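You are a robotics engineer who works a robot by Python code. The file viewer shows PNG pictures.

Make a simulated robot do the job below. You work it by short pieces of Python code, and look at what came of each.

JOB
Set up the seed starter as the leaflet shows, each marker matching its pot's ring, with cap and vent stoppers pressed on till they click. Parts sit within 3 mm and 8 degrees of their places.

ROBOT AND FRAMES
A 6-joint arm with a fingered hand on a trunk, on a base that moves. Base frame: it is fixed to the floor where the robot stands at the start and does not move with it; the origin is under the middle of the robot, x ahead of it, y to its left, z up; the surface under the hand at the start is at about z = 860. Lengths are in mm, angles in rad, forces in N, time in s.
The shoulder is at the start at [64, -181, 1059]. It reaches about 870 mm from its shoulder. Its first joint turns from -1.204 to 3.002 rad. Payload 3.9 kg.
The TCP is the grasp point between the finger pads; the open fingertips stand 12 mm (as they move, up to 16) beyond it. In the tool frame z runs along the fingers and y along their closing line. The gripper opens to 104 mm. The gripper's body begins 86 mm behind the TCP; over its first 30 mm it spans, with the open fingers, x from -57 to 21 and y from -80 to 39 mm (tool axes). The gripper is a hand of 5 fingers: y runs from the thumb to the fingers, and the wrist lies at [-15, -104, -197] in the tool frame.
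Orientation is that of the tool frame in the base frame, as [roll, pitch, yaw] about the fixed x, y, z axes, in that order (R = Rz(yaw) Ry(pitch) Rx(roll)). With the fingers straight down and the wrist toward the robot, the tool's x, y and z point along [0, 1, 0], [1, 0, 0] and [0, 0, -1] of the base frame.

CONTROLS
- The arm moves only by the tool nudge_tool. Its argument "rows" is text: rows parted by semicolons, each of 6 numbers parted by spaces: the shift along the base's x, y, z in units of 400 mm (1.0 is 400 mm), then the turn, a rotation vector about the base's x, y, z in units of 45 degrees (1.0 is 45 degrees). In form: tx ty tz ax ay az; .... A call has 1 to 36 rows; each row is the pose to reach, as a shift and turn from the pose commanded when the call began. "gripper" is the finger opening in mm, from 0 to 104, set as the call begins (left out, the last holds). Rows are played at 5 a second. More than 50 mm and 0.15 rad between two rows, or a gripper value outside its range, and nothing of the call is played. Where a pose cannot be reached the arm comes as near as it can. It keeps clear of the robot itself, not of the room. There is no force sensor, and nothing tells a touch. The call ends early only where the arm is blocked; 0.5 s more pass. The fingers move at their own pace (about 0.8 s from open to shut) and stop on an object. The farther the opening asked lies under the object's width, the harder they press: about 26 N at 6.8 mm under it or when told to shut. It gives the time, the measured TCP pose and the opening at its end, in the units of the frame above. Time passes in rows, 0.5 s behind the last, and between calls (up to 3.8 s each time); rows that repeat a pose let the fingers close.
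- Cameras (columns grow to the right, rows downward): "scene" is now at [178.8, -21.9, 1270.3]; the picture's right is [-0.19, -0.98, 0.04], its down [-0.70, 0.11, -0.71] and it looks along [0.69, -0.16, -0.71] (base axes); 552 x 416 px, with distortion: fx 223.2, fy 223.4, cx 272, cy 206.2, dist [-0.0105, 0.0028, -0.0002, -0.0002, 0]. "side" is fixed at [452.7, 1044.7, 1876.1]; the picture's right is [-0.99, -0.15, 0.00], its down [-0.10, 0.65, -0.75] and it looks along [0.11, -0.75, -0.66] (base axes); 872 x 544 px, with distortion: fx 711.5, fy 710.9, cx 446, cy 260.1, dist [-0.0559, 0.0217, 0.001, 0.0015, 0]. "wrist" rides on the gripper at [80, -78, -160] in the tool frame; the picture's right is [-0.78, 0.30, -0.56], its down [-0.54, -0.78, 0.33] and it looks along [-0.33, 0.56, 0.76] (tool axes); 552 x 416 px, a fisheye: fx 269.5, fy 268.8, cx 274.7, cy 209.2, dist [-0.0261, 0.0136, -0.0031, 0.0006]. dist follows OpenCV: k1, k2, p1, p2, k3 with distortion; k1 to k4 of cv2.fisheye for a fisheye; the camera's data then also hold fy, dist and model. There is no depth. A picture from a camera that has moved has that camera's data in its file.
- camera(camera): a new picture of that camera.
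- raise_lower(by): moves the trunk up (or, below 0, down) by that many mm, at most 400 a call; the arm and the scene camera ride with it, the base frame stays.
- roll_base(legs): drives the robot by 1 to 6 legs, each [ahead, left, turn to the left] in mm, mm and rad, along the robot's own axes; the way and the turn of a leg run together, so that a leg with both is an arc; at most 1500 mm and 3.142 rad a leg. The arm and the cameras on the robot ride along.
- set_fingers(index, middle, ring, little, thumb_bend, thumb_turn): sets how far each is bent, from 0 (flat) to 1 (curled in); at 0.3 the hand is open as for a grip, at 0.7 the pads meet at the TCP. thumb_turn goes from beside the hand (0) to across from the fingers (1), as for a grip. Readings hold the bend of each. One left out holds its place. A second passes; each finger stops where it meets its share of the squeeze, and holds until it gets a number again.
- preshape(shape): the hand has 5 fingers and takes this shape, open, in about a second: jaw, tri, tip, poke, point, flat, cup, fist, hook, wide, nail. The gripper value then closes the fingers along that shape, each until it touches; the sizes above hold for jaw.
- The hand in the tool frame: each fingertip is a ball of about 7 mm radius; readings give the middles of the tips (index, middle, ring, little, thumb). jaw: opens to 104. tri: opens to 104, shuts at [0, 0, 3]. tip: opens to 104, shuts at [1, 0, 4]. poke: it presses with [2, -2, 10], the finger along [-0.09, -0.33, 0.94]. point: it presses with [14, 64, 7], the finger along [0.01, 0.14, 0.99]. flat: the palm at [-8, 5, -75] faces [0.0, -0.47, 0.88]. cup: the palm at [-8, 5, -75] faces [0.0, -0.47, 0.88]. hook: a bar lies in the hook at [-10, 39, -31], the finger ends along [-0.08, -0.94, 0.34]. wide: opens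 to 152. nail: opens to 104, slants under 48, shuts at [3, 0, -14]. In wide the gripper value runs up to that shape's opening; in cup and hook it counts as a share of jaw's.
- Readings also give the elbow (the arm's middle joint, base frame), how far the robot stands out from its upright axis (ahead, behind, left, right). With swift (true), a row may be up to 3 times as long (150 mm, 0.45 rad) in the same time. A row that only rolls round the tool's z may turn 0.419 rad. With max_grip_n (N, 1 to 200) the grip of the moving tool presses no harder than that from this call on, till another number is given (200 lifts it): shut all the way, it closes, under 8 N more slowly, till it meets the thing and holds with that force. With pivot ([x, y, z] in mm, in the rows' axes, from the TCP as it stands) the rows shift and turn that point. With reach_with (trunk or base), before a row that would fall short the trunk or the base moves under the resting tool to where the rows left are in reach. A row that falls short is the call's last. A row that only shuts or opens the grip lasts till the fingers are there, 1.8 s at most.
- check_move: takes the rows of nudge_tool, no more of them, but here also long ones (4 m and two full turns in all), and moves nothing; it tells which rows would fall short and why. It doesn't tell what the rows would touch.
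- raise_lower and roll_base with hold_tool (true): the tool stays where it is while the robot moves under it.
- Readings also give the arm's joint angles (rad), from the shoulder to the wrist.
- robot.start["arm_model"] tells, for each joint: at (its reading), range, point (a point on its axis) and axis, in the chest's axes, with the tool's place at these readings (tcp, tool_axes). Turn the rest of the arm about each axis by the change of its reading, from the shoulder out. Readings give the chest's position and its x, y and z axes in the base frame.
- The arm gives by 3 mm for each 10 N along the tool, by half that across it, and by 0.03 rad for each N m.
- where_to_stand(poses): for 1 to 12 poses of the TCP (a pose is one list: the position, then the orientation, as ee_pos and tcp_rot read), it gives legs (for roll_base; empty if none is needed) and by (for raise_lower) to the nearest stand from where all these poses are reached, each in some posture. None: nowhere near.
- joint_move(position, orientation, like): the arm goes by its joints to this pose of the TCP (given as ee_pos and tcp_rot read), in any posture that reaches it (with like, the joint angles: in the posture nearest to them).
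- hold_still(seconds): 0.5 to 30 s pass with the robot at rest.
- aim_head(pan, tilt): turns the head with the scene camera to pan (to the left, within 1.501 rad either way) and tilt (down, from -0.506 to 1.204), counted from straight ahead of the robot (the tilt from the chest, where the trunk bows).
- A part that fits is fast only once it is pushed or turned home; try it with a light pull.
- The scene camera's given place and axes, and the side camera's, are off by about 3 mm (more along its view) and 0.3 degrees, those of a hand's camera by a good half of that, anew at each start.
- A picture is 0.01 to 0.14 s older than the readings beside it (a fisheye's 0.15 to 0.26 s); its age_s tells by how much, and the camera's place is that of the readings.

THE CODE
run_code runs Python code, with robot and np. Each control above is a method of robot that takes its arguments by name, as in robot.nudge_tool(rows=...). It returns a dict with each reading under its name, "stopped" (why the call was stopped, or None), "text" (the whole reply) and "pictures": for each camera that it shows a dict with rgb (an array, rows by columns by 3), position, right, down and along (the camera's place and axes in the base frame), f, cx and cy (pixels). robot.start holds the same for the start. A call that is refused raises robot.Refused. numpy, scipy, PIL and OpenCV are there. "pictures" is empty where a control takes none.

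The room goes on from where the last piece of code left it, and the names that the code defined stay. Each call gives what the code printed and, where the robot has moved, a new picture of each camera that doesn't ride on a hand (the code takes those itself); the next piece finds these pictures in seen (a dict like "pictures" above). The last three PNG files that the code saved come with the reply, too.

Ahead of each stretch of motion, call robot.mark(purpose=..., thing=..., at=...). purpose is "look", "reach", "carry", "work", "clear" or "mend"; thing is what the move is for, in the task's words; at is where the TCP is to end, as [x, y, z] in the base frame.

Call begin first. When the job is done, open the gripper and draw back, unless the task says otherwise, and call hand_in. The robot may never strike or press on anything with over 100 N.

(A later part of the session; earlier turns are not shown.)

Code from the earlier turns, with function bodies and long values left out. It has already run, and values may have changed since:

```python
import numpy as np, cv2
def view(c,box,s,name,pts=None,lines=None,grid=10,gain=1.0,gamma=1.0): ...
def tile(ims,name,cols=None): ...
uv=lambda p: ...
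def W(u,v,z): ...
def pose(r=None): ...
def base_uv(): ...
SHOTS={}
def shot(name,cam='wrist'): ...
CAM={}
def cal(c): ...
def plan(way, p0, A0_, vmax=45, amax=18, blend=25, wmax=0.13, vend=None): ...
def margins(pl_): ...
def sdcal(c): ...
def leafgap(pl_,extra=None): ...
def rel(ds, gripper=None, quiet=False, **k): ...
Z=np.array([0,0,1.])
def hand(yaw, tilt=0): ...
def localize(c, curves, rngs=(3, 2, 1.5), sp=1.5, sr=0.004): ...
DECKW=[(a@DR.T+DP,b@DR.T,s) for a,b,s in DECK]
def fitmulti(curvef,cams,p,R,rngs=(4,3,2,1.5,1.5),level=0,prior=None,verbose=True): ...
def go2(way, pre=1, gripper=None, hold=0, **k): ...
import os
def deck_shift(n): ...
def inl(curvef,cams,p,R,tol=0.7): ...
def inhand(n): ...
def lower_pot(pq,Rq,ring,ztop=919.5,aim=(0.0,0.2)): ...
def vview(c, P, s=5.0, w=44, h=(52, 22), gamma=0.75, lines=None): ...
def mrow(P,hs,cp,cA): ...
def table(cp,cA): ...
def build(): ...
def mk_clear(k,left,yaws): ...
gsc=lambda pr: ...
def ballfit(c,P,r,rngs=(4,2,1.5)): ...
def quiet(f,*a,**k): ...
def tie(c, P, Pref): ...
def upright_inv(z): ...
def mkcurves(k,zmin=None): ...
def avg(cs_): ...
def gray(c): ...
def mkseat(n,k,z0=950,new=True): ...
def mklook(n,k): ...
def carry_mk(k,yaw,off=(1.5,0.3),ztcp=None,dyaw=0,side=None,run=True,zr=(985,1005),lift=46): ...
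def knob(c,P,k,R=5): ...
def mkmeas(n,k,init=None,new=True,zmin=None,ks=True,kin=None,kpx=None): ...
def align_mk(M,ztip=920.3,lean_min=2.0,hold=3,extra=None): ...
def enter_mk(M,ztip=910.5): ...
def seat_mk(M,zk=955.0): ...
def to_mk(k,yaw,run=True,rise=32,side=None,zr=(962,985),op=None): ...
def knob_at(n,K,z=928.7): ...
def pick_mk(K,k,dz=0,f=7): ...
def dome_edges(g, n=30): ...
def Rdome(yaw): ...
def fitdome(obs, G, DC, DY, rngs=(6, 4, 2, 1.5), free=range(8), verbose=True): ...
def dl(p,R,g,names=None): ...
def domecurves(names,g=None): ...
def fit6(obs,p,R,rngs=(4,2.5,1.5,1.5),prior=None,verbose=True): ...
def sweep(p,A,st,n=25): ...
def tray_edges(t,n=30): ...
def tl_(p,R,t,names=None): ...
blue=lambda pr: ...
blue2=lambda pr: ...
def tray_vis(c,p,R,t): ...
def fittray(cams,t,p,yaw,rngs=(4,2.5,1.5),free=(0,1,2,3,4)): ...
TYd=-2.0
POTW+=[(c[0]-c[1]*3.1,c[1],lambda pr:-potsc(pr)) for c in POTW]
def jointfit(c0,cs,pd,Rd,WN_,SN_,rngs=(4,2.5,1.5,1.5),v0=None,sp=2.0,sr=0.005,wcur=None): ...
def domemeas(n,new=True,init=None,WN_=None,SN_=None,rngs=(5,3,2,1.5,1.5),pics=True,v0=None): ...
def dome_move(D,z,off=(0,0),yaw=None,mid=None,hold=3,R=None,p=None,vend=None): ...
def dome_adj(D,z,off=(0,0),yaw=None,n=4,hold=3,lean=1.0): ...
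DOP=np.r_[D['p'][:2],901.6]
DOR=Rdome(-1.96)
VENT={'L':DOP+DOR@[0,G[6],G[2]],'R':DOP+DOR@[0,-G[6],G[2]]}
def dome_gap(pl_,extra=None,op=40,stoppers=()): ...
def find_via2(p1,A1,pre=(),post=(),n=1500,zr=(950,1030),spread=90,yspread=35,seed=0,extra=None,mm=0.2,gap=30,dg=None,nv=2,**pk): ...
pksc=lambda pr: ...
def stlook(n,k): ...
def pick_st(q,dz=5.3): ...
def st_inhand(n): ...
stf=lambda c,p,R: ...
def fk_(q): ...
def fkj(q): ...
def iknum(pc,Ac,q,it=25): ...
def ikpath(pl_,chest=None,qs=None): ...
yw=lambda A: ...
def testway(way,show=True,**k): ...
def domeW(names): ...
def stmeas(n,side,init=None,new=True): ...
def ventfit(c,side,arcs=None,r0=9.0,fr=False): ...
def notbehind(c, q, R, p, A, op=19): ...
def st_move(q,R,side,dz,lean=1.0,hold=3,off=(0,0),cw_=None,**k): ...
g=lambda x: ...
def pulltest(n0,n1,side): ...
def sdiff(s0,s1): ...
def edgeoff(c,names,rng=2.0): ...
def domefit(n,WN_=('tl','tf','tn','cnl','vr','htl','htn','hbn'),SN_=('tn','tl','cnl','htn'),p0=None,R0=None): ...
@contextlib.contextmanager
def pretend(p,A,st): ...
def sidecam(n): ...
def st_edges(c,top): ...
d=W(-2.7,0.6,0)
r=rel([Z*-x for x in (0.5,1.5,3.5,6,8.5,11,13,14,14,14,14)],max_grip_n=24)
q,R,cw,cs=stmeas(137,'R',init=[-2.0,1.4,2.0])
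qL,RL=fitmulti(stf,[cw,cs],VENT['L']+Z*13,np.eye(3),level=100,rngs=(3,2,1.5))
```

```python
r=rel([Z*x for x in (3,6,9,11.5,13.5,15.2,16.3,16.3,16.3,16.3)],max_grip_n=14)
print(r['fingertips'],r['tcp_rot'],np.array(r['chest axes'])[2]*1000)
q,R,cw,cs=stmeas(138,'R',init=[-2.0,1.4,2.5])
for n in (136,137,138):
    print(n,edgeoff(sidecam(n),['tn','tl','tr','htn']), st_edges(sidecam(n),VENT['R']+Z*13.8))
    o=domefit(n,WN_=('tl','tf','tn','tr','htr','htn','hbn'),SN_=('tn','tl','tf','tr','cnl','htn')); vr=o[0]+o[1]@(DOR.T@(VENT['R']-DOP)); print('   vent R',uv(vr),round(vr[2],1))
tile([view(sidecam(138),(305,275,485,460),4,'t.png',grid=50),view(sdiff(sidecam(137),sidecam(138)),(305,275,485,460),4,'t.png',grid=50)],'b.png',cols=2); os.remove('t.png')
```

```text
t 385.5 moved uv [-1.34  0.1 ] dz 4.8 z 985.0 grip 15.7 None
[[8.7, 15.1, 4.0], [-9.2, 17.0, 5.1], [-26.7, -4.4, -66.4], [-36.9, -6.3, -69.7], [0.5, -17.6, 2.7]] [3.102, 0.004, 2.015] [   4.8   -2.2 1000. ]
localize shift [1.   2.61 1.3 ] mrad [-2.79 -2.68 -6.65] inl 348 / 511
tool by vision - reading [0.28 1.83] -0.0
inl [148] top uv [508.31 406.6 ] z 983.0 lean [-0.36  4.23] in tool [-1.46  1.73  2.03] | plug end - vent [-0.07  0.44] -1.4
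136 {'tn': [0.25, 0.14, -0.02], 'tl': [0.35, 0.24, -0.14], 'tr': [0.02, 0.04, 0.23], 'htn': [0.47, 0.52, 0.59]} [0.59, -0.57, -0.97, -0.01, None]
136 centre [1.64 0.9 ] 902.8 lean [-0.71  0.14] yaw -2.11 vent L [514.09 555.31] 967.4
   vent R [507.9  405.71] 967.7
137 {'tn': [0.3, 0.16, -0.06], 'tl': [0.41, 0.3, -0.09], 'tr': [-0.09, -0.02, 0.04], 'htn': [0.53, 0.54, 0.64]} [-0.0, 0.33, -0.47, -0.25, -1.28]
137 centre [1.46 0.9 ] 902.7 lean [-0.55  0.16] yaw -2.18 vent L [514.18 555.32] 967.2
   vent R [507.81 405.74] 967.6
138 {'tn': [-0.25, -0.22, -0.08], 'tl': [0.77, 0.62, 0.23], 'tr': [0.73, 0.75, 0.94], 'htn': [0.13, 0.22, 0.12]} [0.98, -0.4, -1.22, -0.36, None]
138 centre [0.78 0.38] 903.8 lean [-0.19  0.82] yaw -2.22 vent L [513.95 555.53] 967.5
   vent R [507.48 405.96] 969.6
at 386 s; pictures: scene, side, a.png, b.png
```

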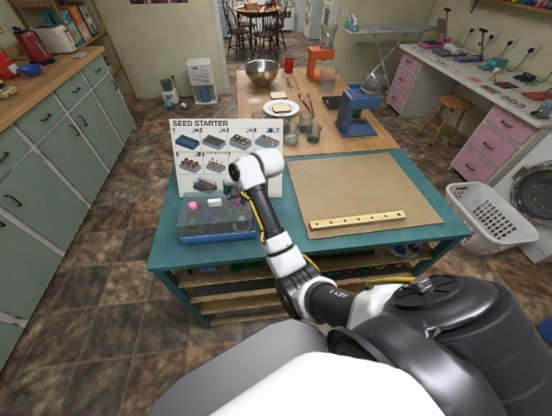

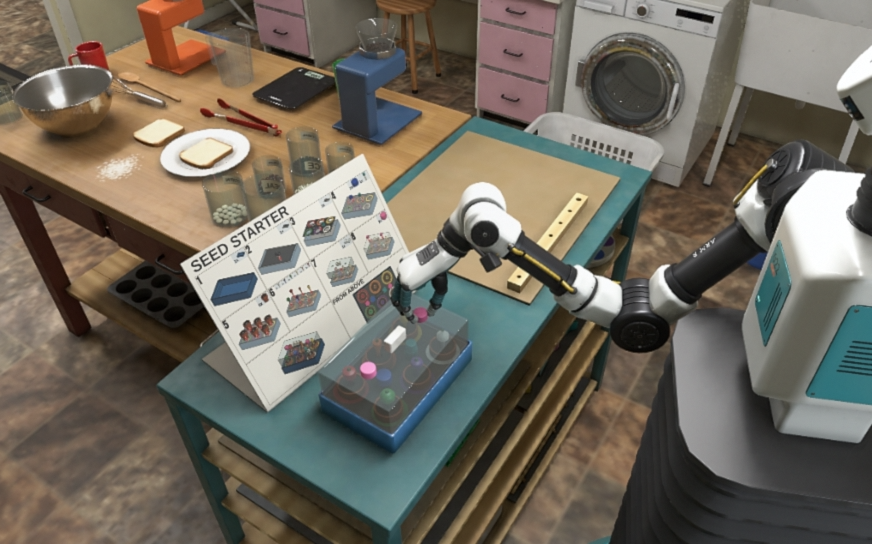

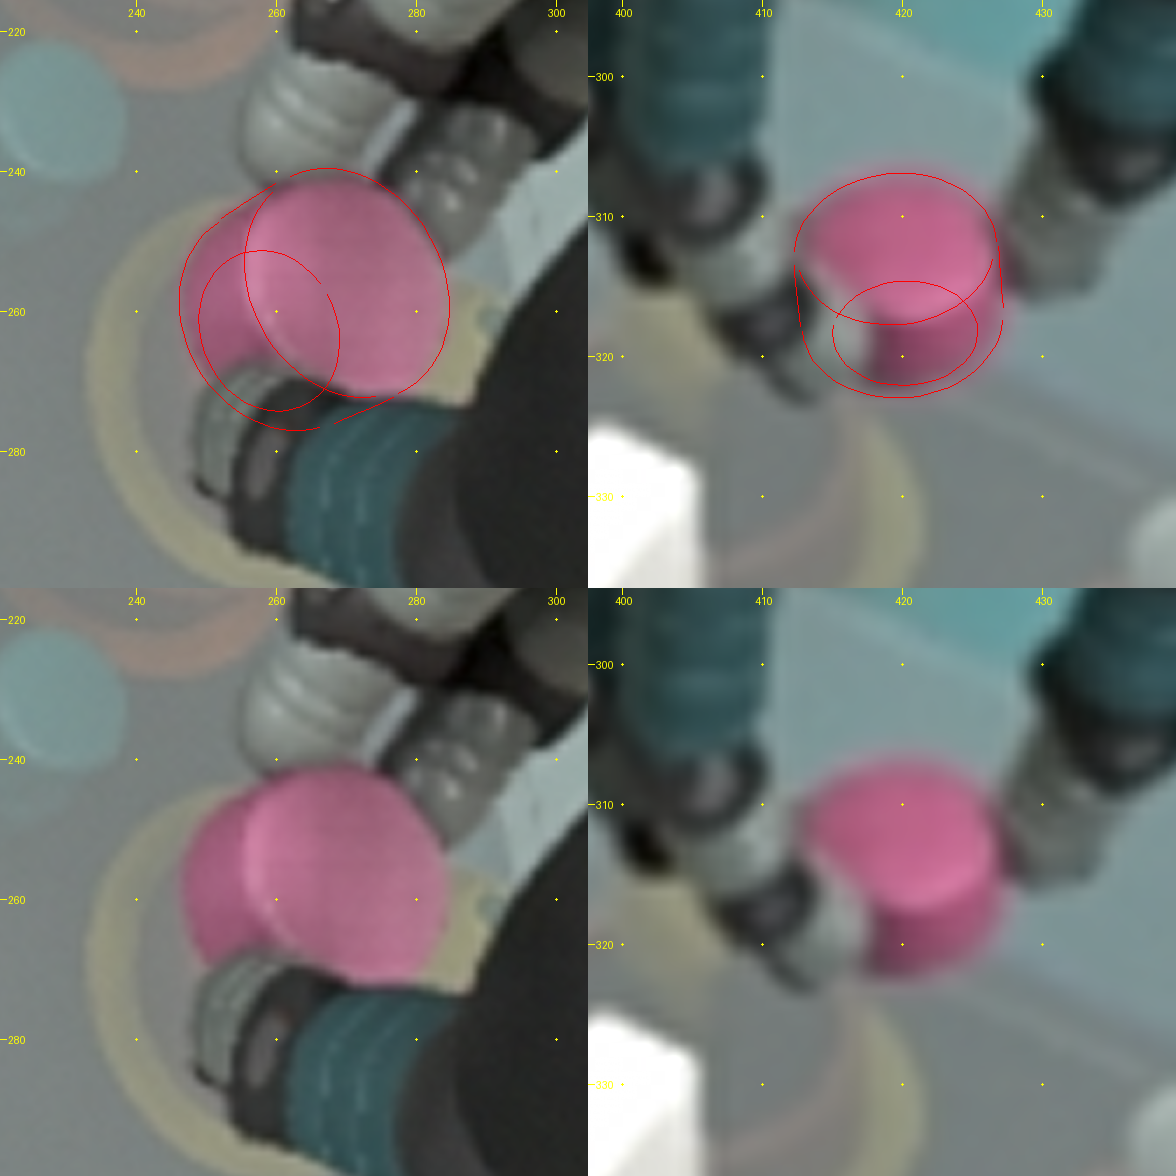

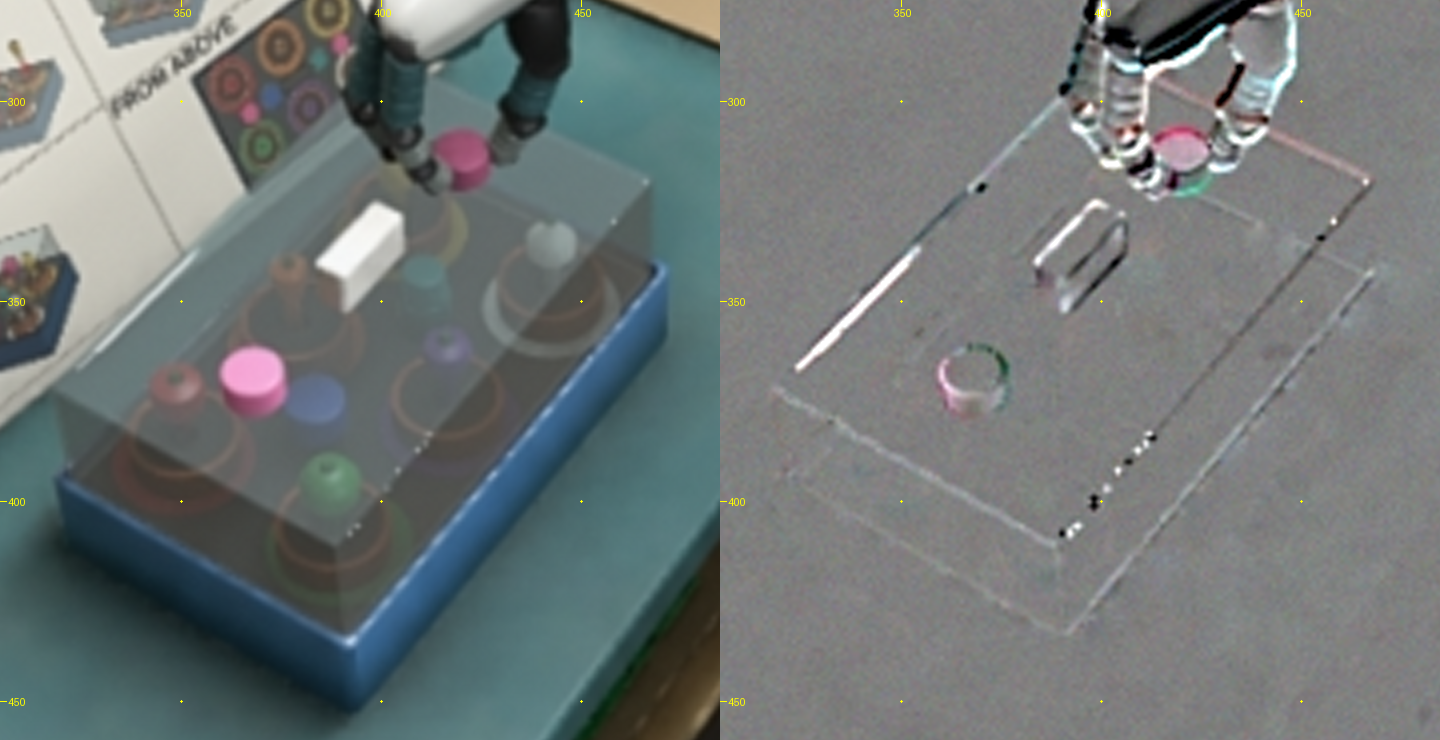

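```python
p,A=pose(); pF=W(455,285,1085); AF=hand(35)
with pretend(p-Z*3.5,A,tuple(base_uv())):
    pl_=plan([(p+Z*28,A),(p+W(-8,-25,65),hand(45)),(pF,AF)],p-Z*3.5,A,amax=14); print(margins(pl_),leafgap(pl_),[float(round(dome_gap(pl_[i:i+2],None,45,('L','R')),1)) for i in range(len(pl_)-1)])
assert margins(pl_).min()>0.15
robot.mark(purpose='work',thing='second vent stopper',at=[float(x) for x in VENT['R']+Z*16])
d=W(0.2,-0.5,0)
r=rel([d*.4-Z*1.6,d*.8-Z*3.0,d-Z*3.6,d-Z*3.6])
p,A=pose()
robot.mark(purpose='clear',thing='second vent stopper',at=[float(x) for x in pF])
r=go2([(p+Z*28,A),(p+W(-8,-25,65),hand(45)),(pF,AF)],pre=1,gripper=60,hold=3,amax=14)
w=shot('w139'); SHOTS['sd139']=avg([shot('sd139','side') for _ in range(4)]); sc=shot('sc139','scene')
cw=localize(cal(w),DECKW+POTW+domeW(['tl','tr','tf']),rngs=(6,4,2.5,1.5),sp=3,sr=.006); cs=sidecam(139)
view(cw,(0,0,400,330),3,'a.png',grid=50,gamma=.8)
view(cs,(290,240,500,465),5,'b.png',grid=50,gain=1.25)
```

```text
[0.21 0.24 0.19 0.17 0.2  0.25 0.24] 138.58981208525807 [13.6, 33.1, 58.2, 80.9, 102.2, 112.8]
t 386.4 moved uv [ 1.88 -0.09] dz -3.8 z 981.2 grip 15.7 None
t 389.8 rows 11 tcp [ 528.6   88.3 1085.4] err [-0.83 -0.88  0.4 ] rot err mrad [-0.13  0.58  4.04] grip 60.6 stopped None
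localize shift [-1.46  2.33  2.  ] mrad [-4.22  3.86 -6.69] inl 421 / 619
at 390 s; pictures: scene, side, a.png, b.png
```

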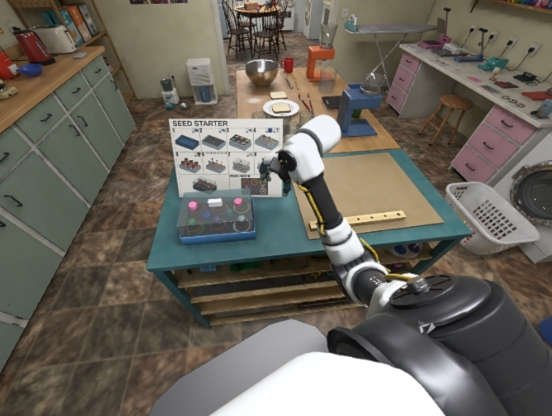

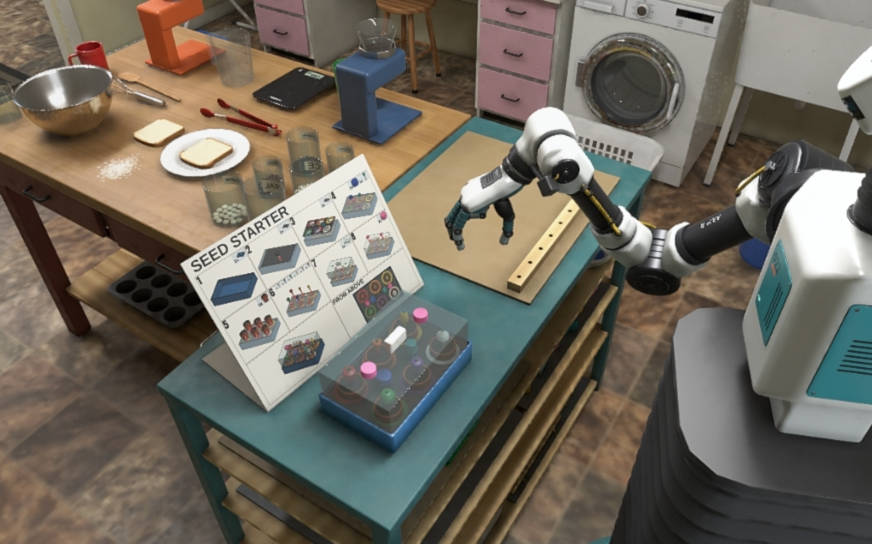

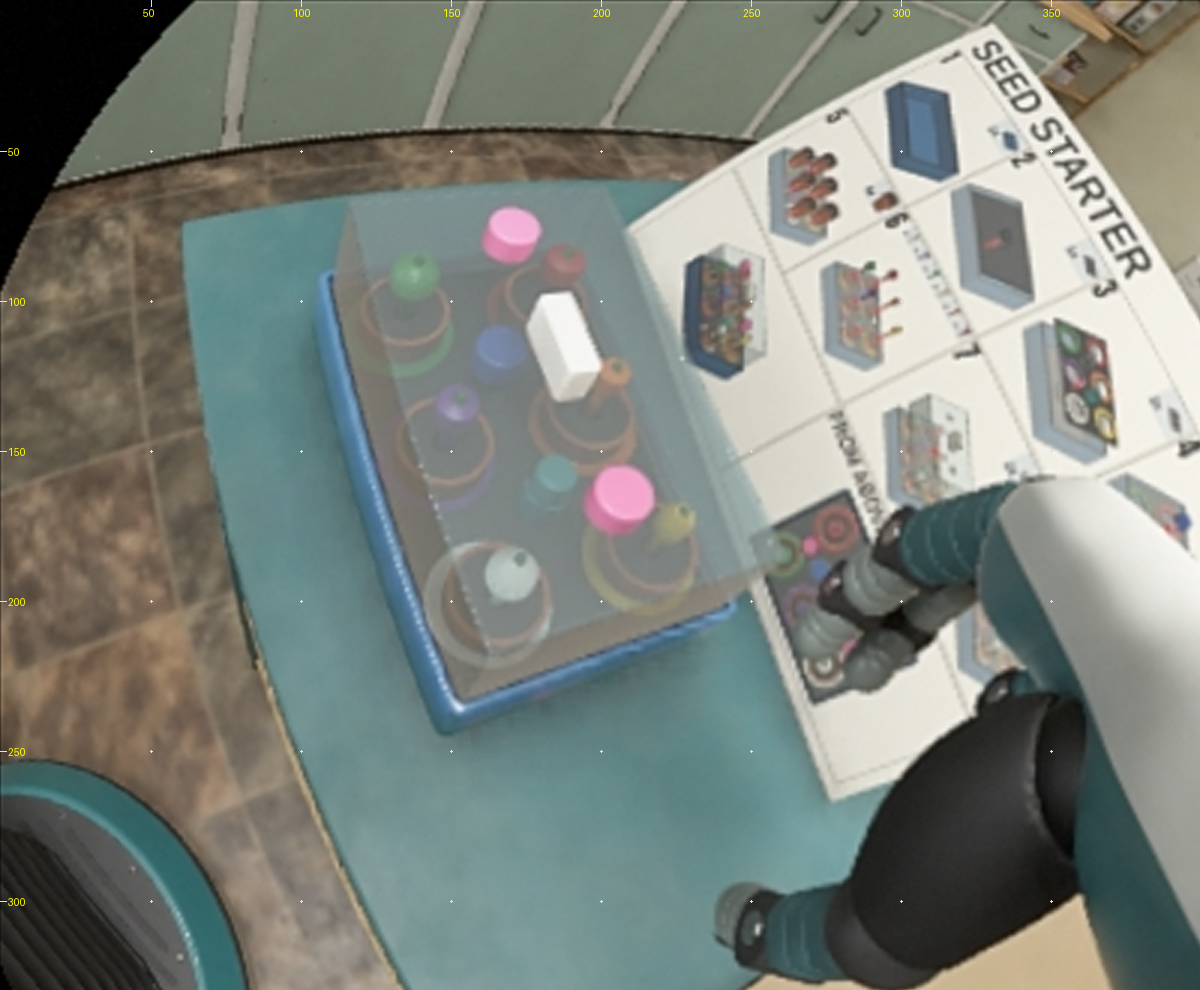

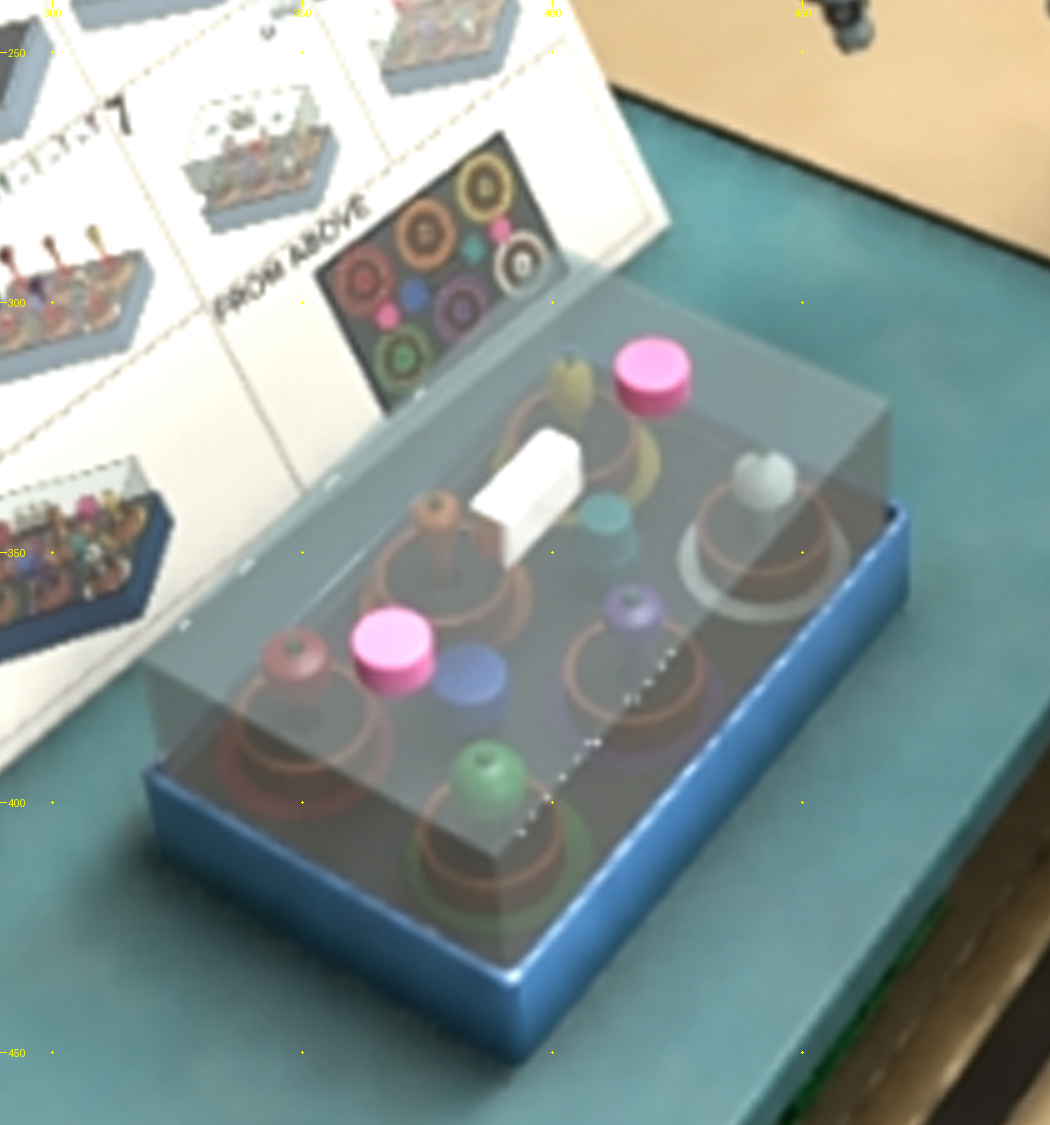

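```python
o=domefit(139,WN_=('tl','tf','tn','tr','htr','htn','hbn'),SN_=('tn','tl','tf','tr','cnl','htn'))
for k in 'LR':
    qq,RR=fitmulti(stf,[cw,cs],VENT[k]+Z*13.5,np.eye(3),rngs=(3,2,1.5,1.5),verbose=False); print(k,'off vent',uv(qq-VENT[k]),'top',round(qq[2],1),'lean',np.degrees(uv(RR[:,2])),st_edges(cs,VENT[k]+Z*13.8))
print('dome edges now',edgeoff(cs,['tn','tl','tr','htn'])); print('dome edges before',edgeoff(sidecam(136),['tn','tl','tr','htn']))
print('tray yaw',TYd)
s0=sdcal(robot.start['pictures']['side']) if 'side' in robot.start.get('pictures',{}) else CAM['sd0']
from PIL import Image
Image.fromarray(np.vstack([s0['rgb'],sdiff(s0,cs)['rgb']])).save('a.png')
view(sdiff(sidecam(130),cs),(290,240,500,465),4,'b.png',grid=50)
```

```text
139 centre [1.42 1.28] 903.1 lean [-0.6  -0.01] yaw -2.12 vent L [513.99 555.52] 967.9
L off vent [-0.4  -0.32] top 980.9 lean [-1.83 -1.15] [0.55, -0.31, -0.54, 0.08, -0.4]
R off vent [-0.4  0.2] top 981.4 lean [-2.48  0.57] [0.4, -0.22, -0.56, 0.06, -0.26]
dome edges now {'tn': [0.23, 0.16, 0.02], 'tl': [0.33, 0.25, -0.15], 'tr': [0.03, 0.11, 0.11], 'htn': [0.65, 0.55, 0.61]}
dome edges before {'tn': [0.25, 0.14, -0.02], 'tl': [0.35, 0.24, -0.14], 'tr': [0.02, 0.04, 0.23], 'htn': [0.47, 0.52, 0.59]}
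tray yaw -2.0
at 390 s; pictures: a.png, b.png
```

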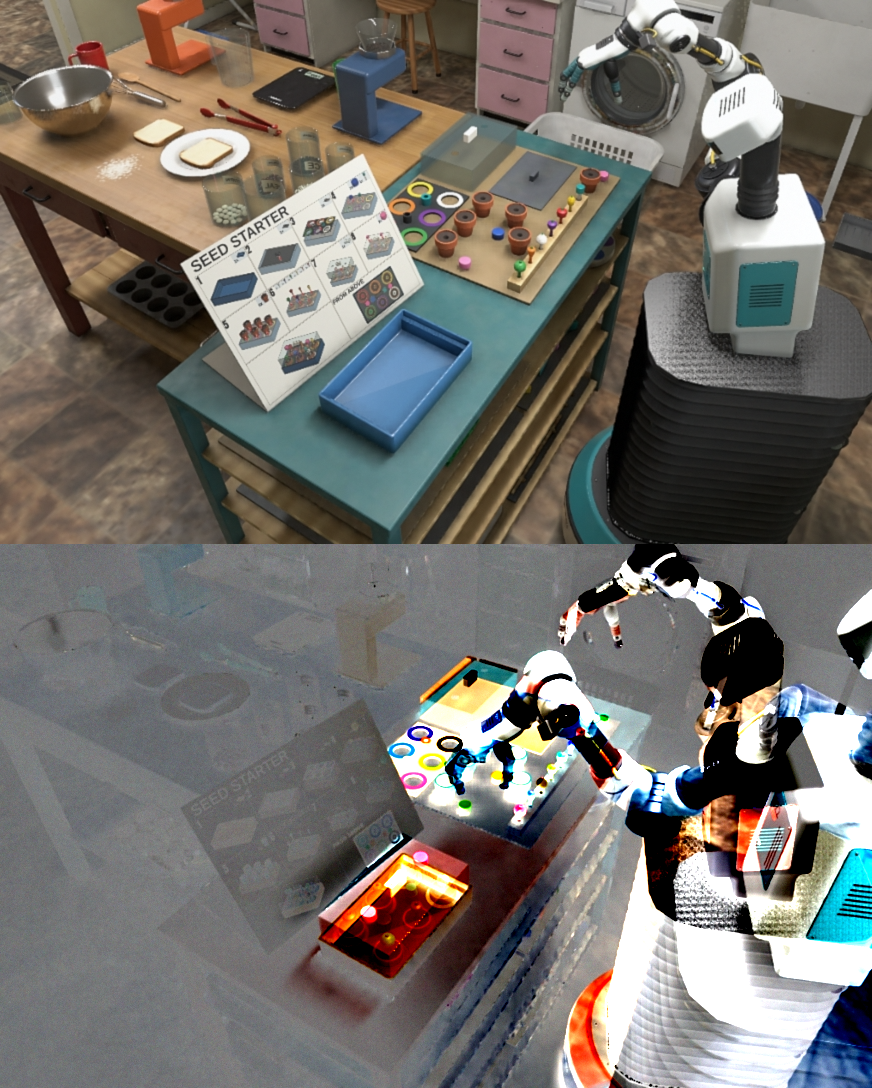

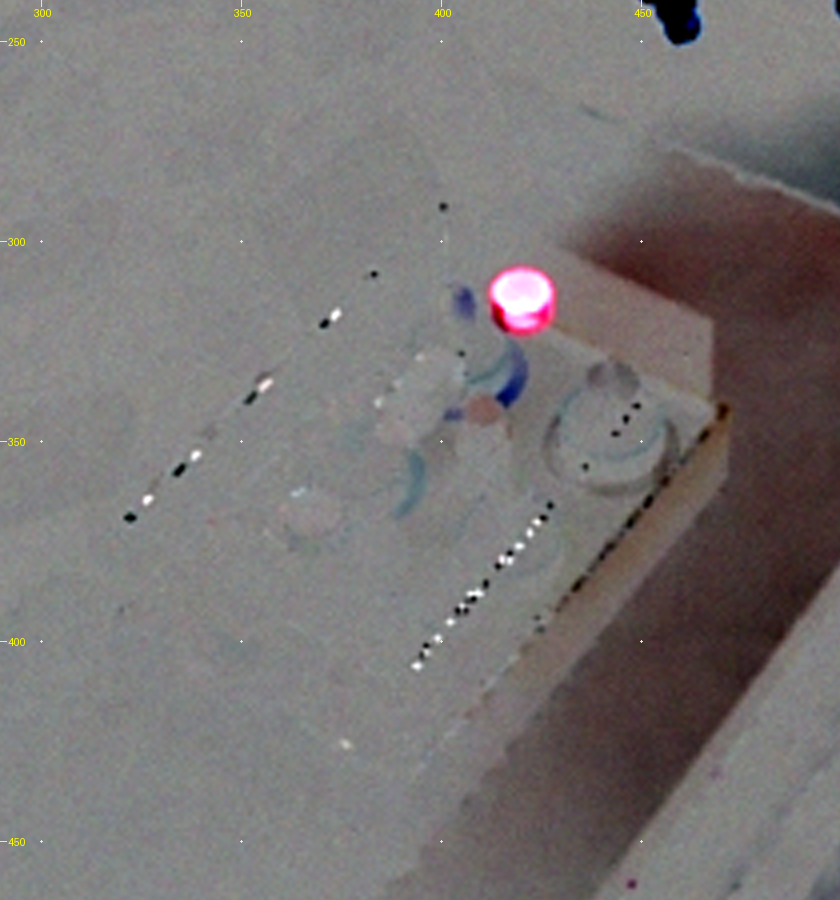

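Request:
hand_in()

```text
Handed in.
```

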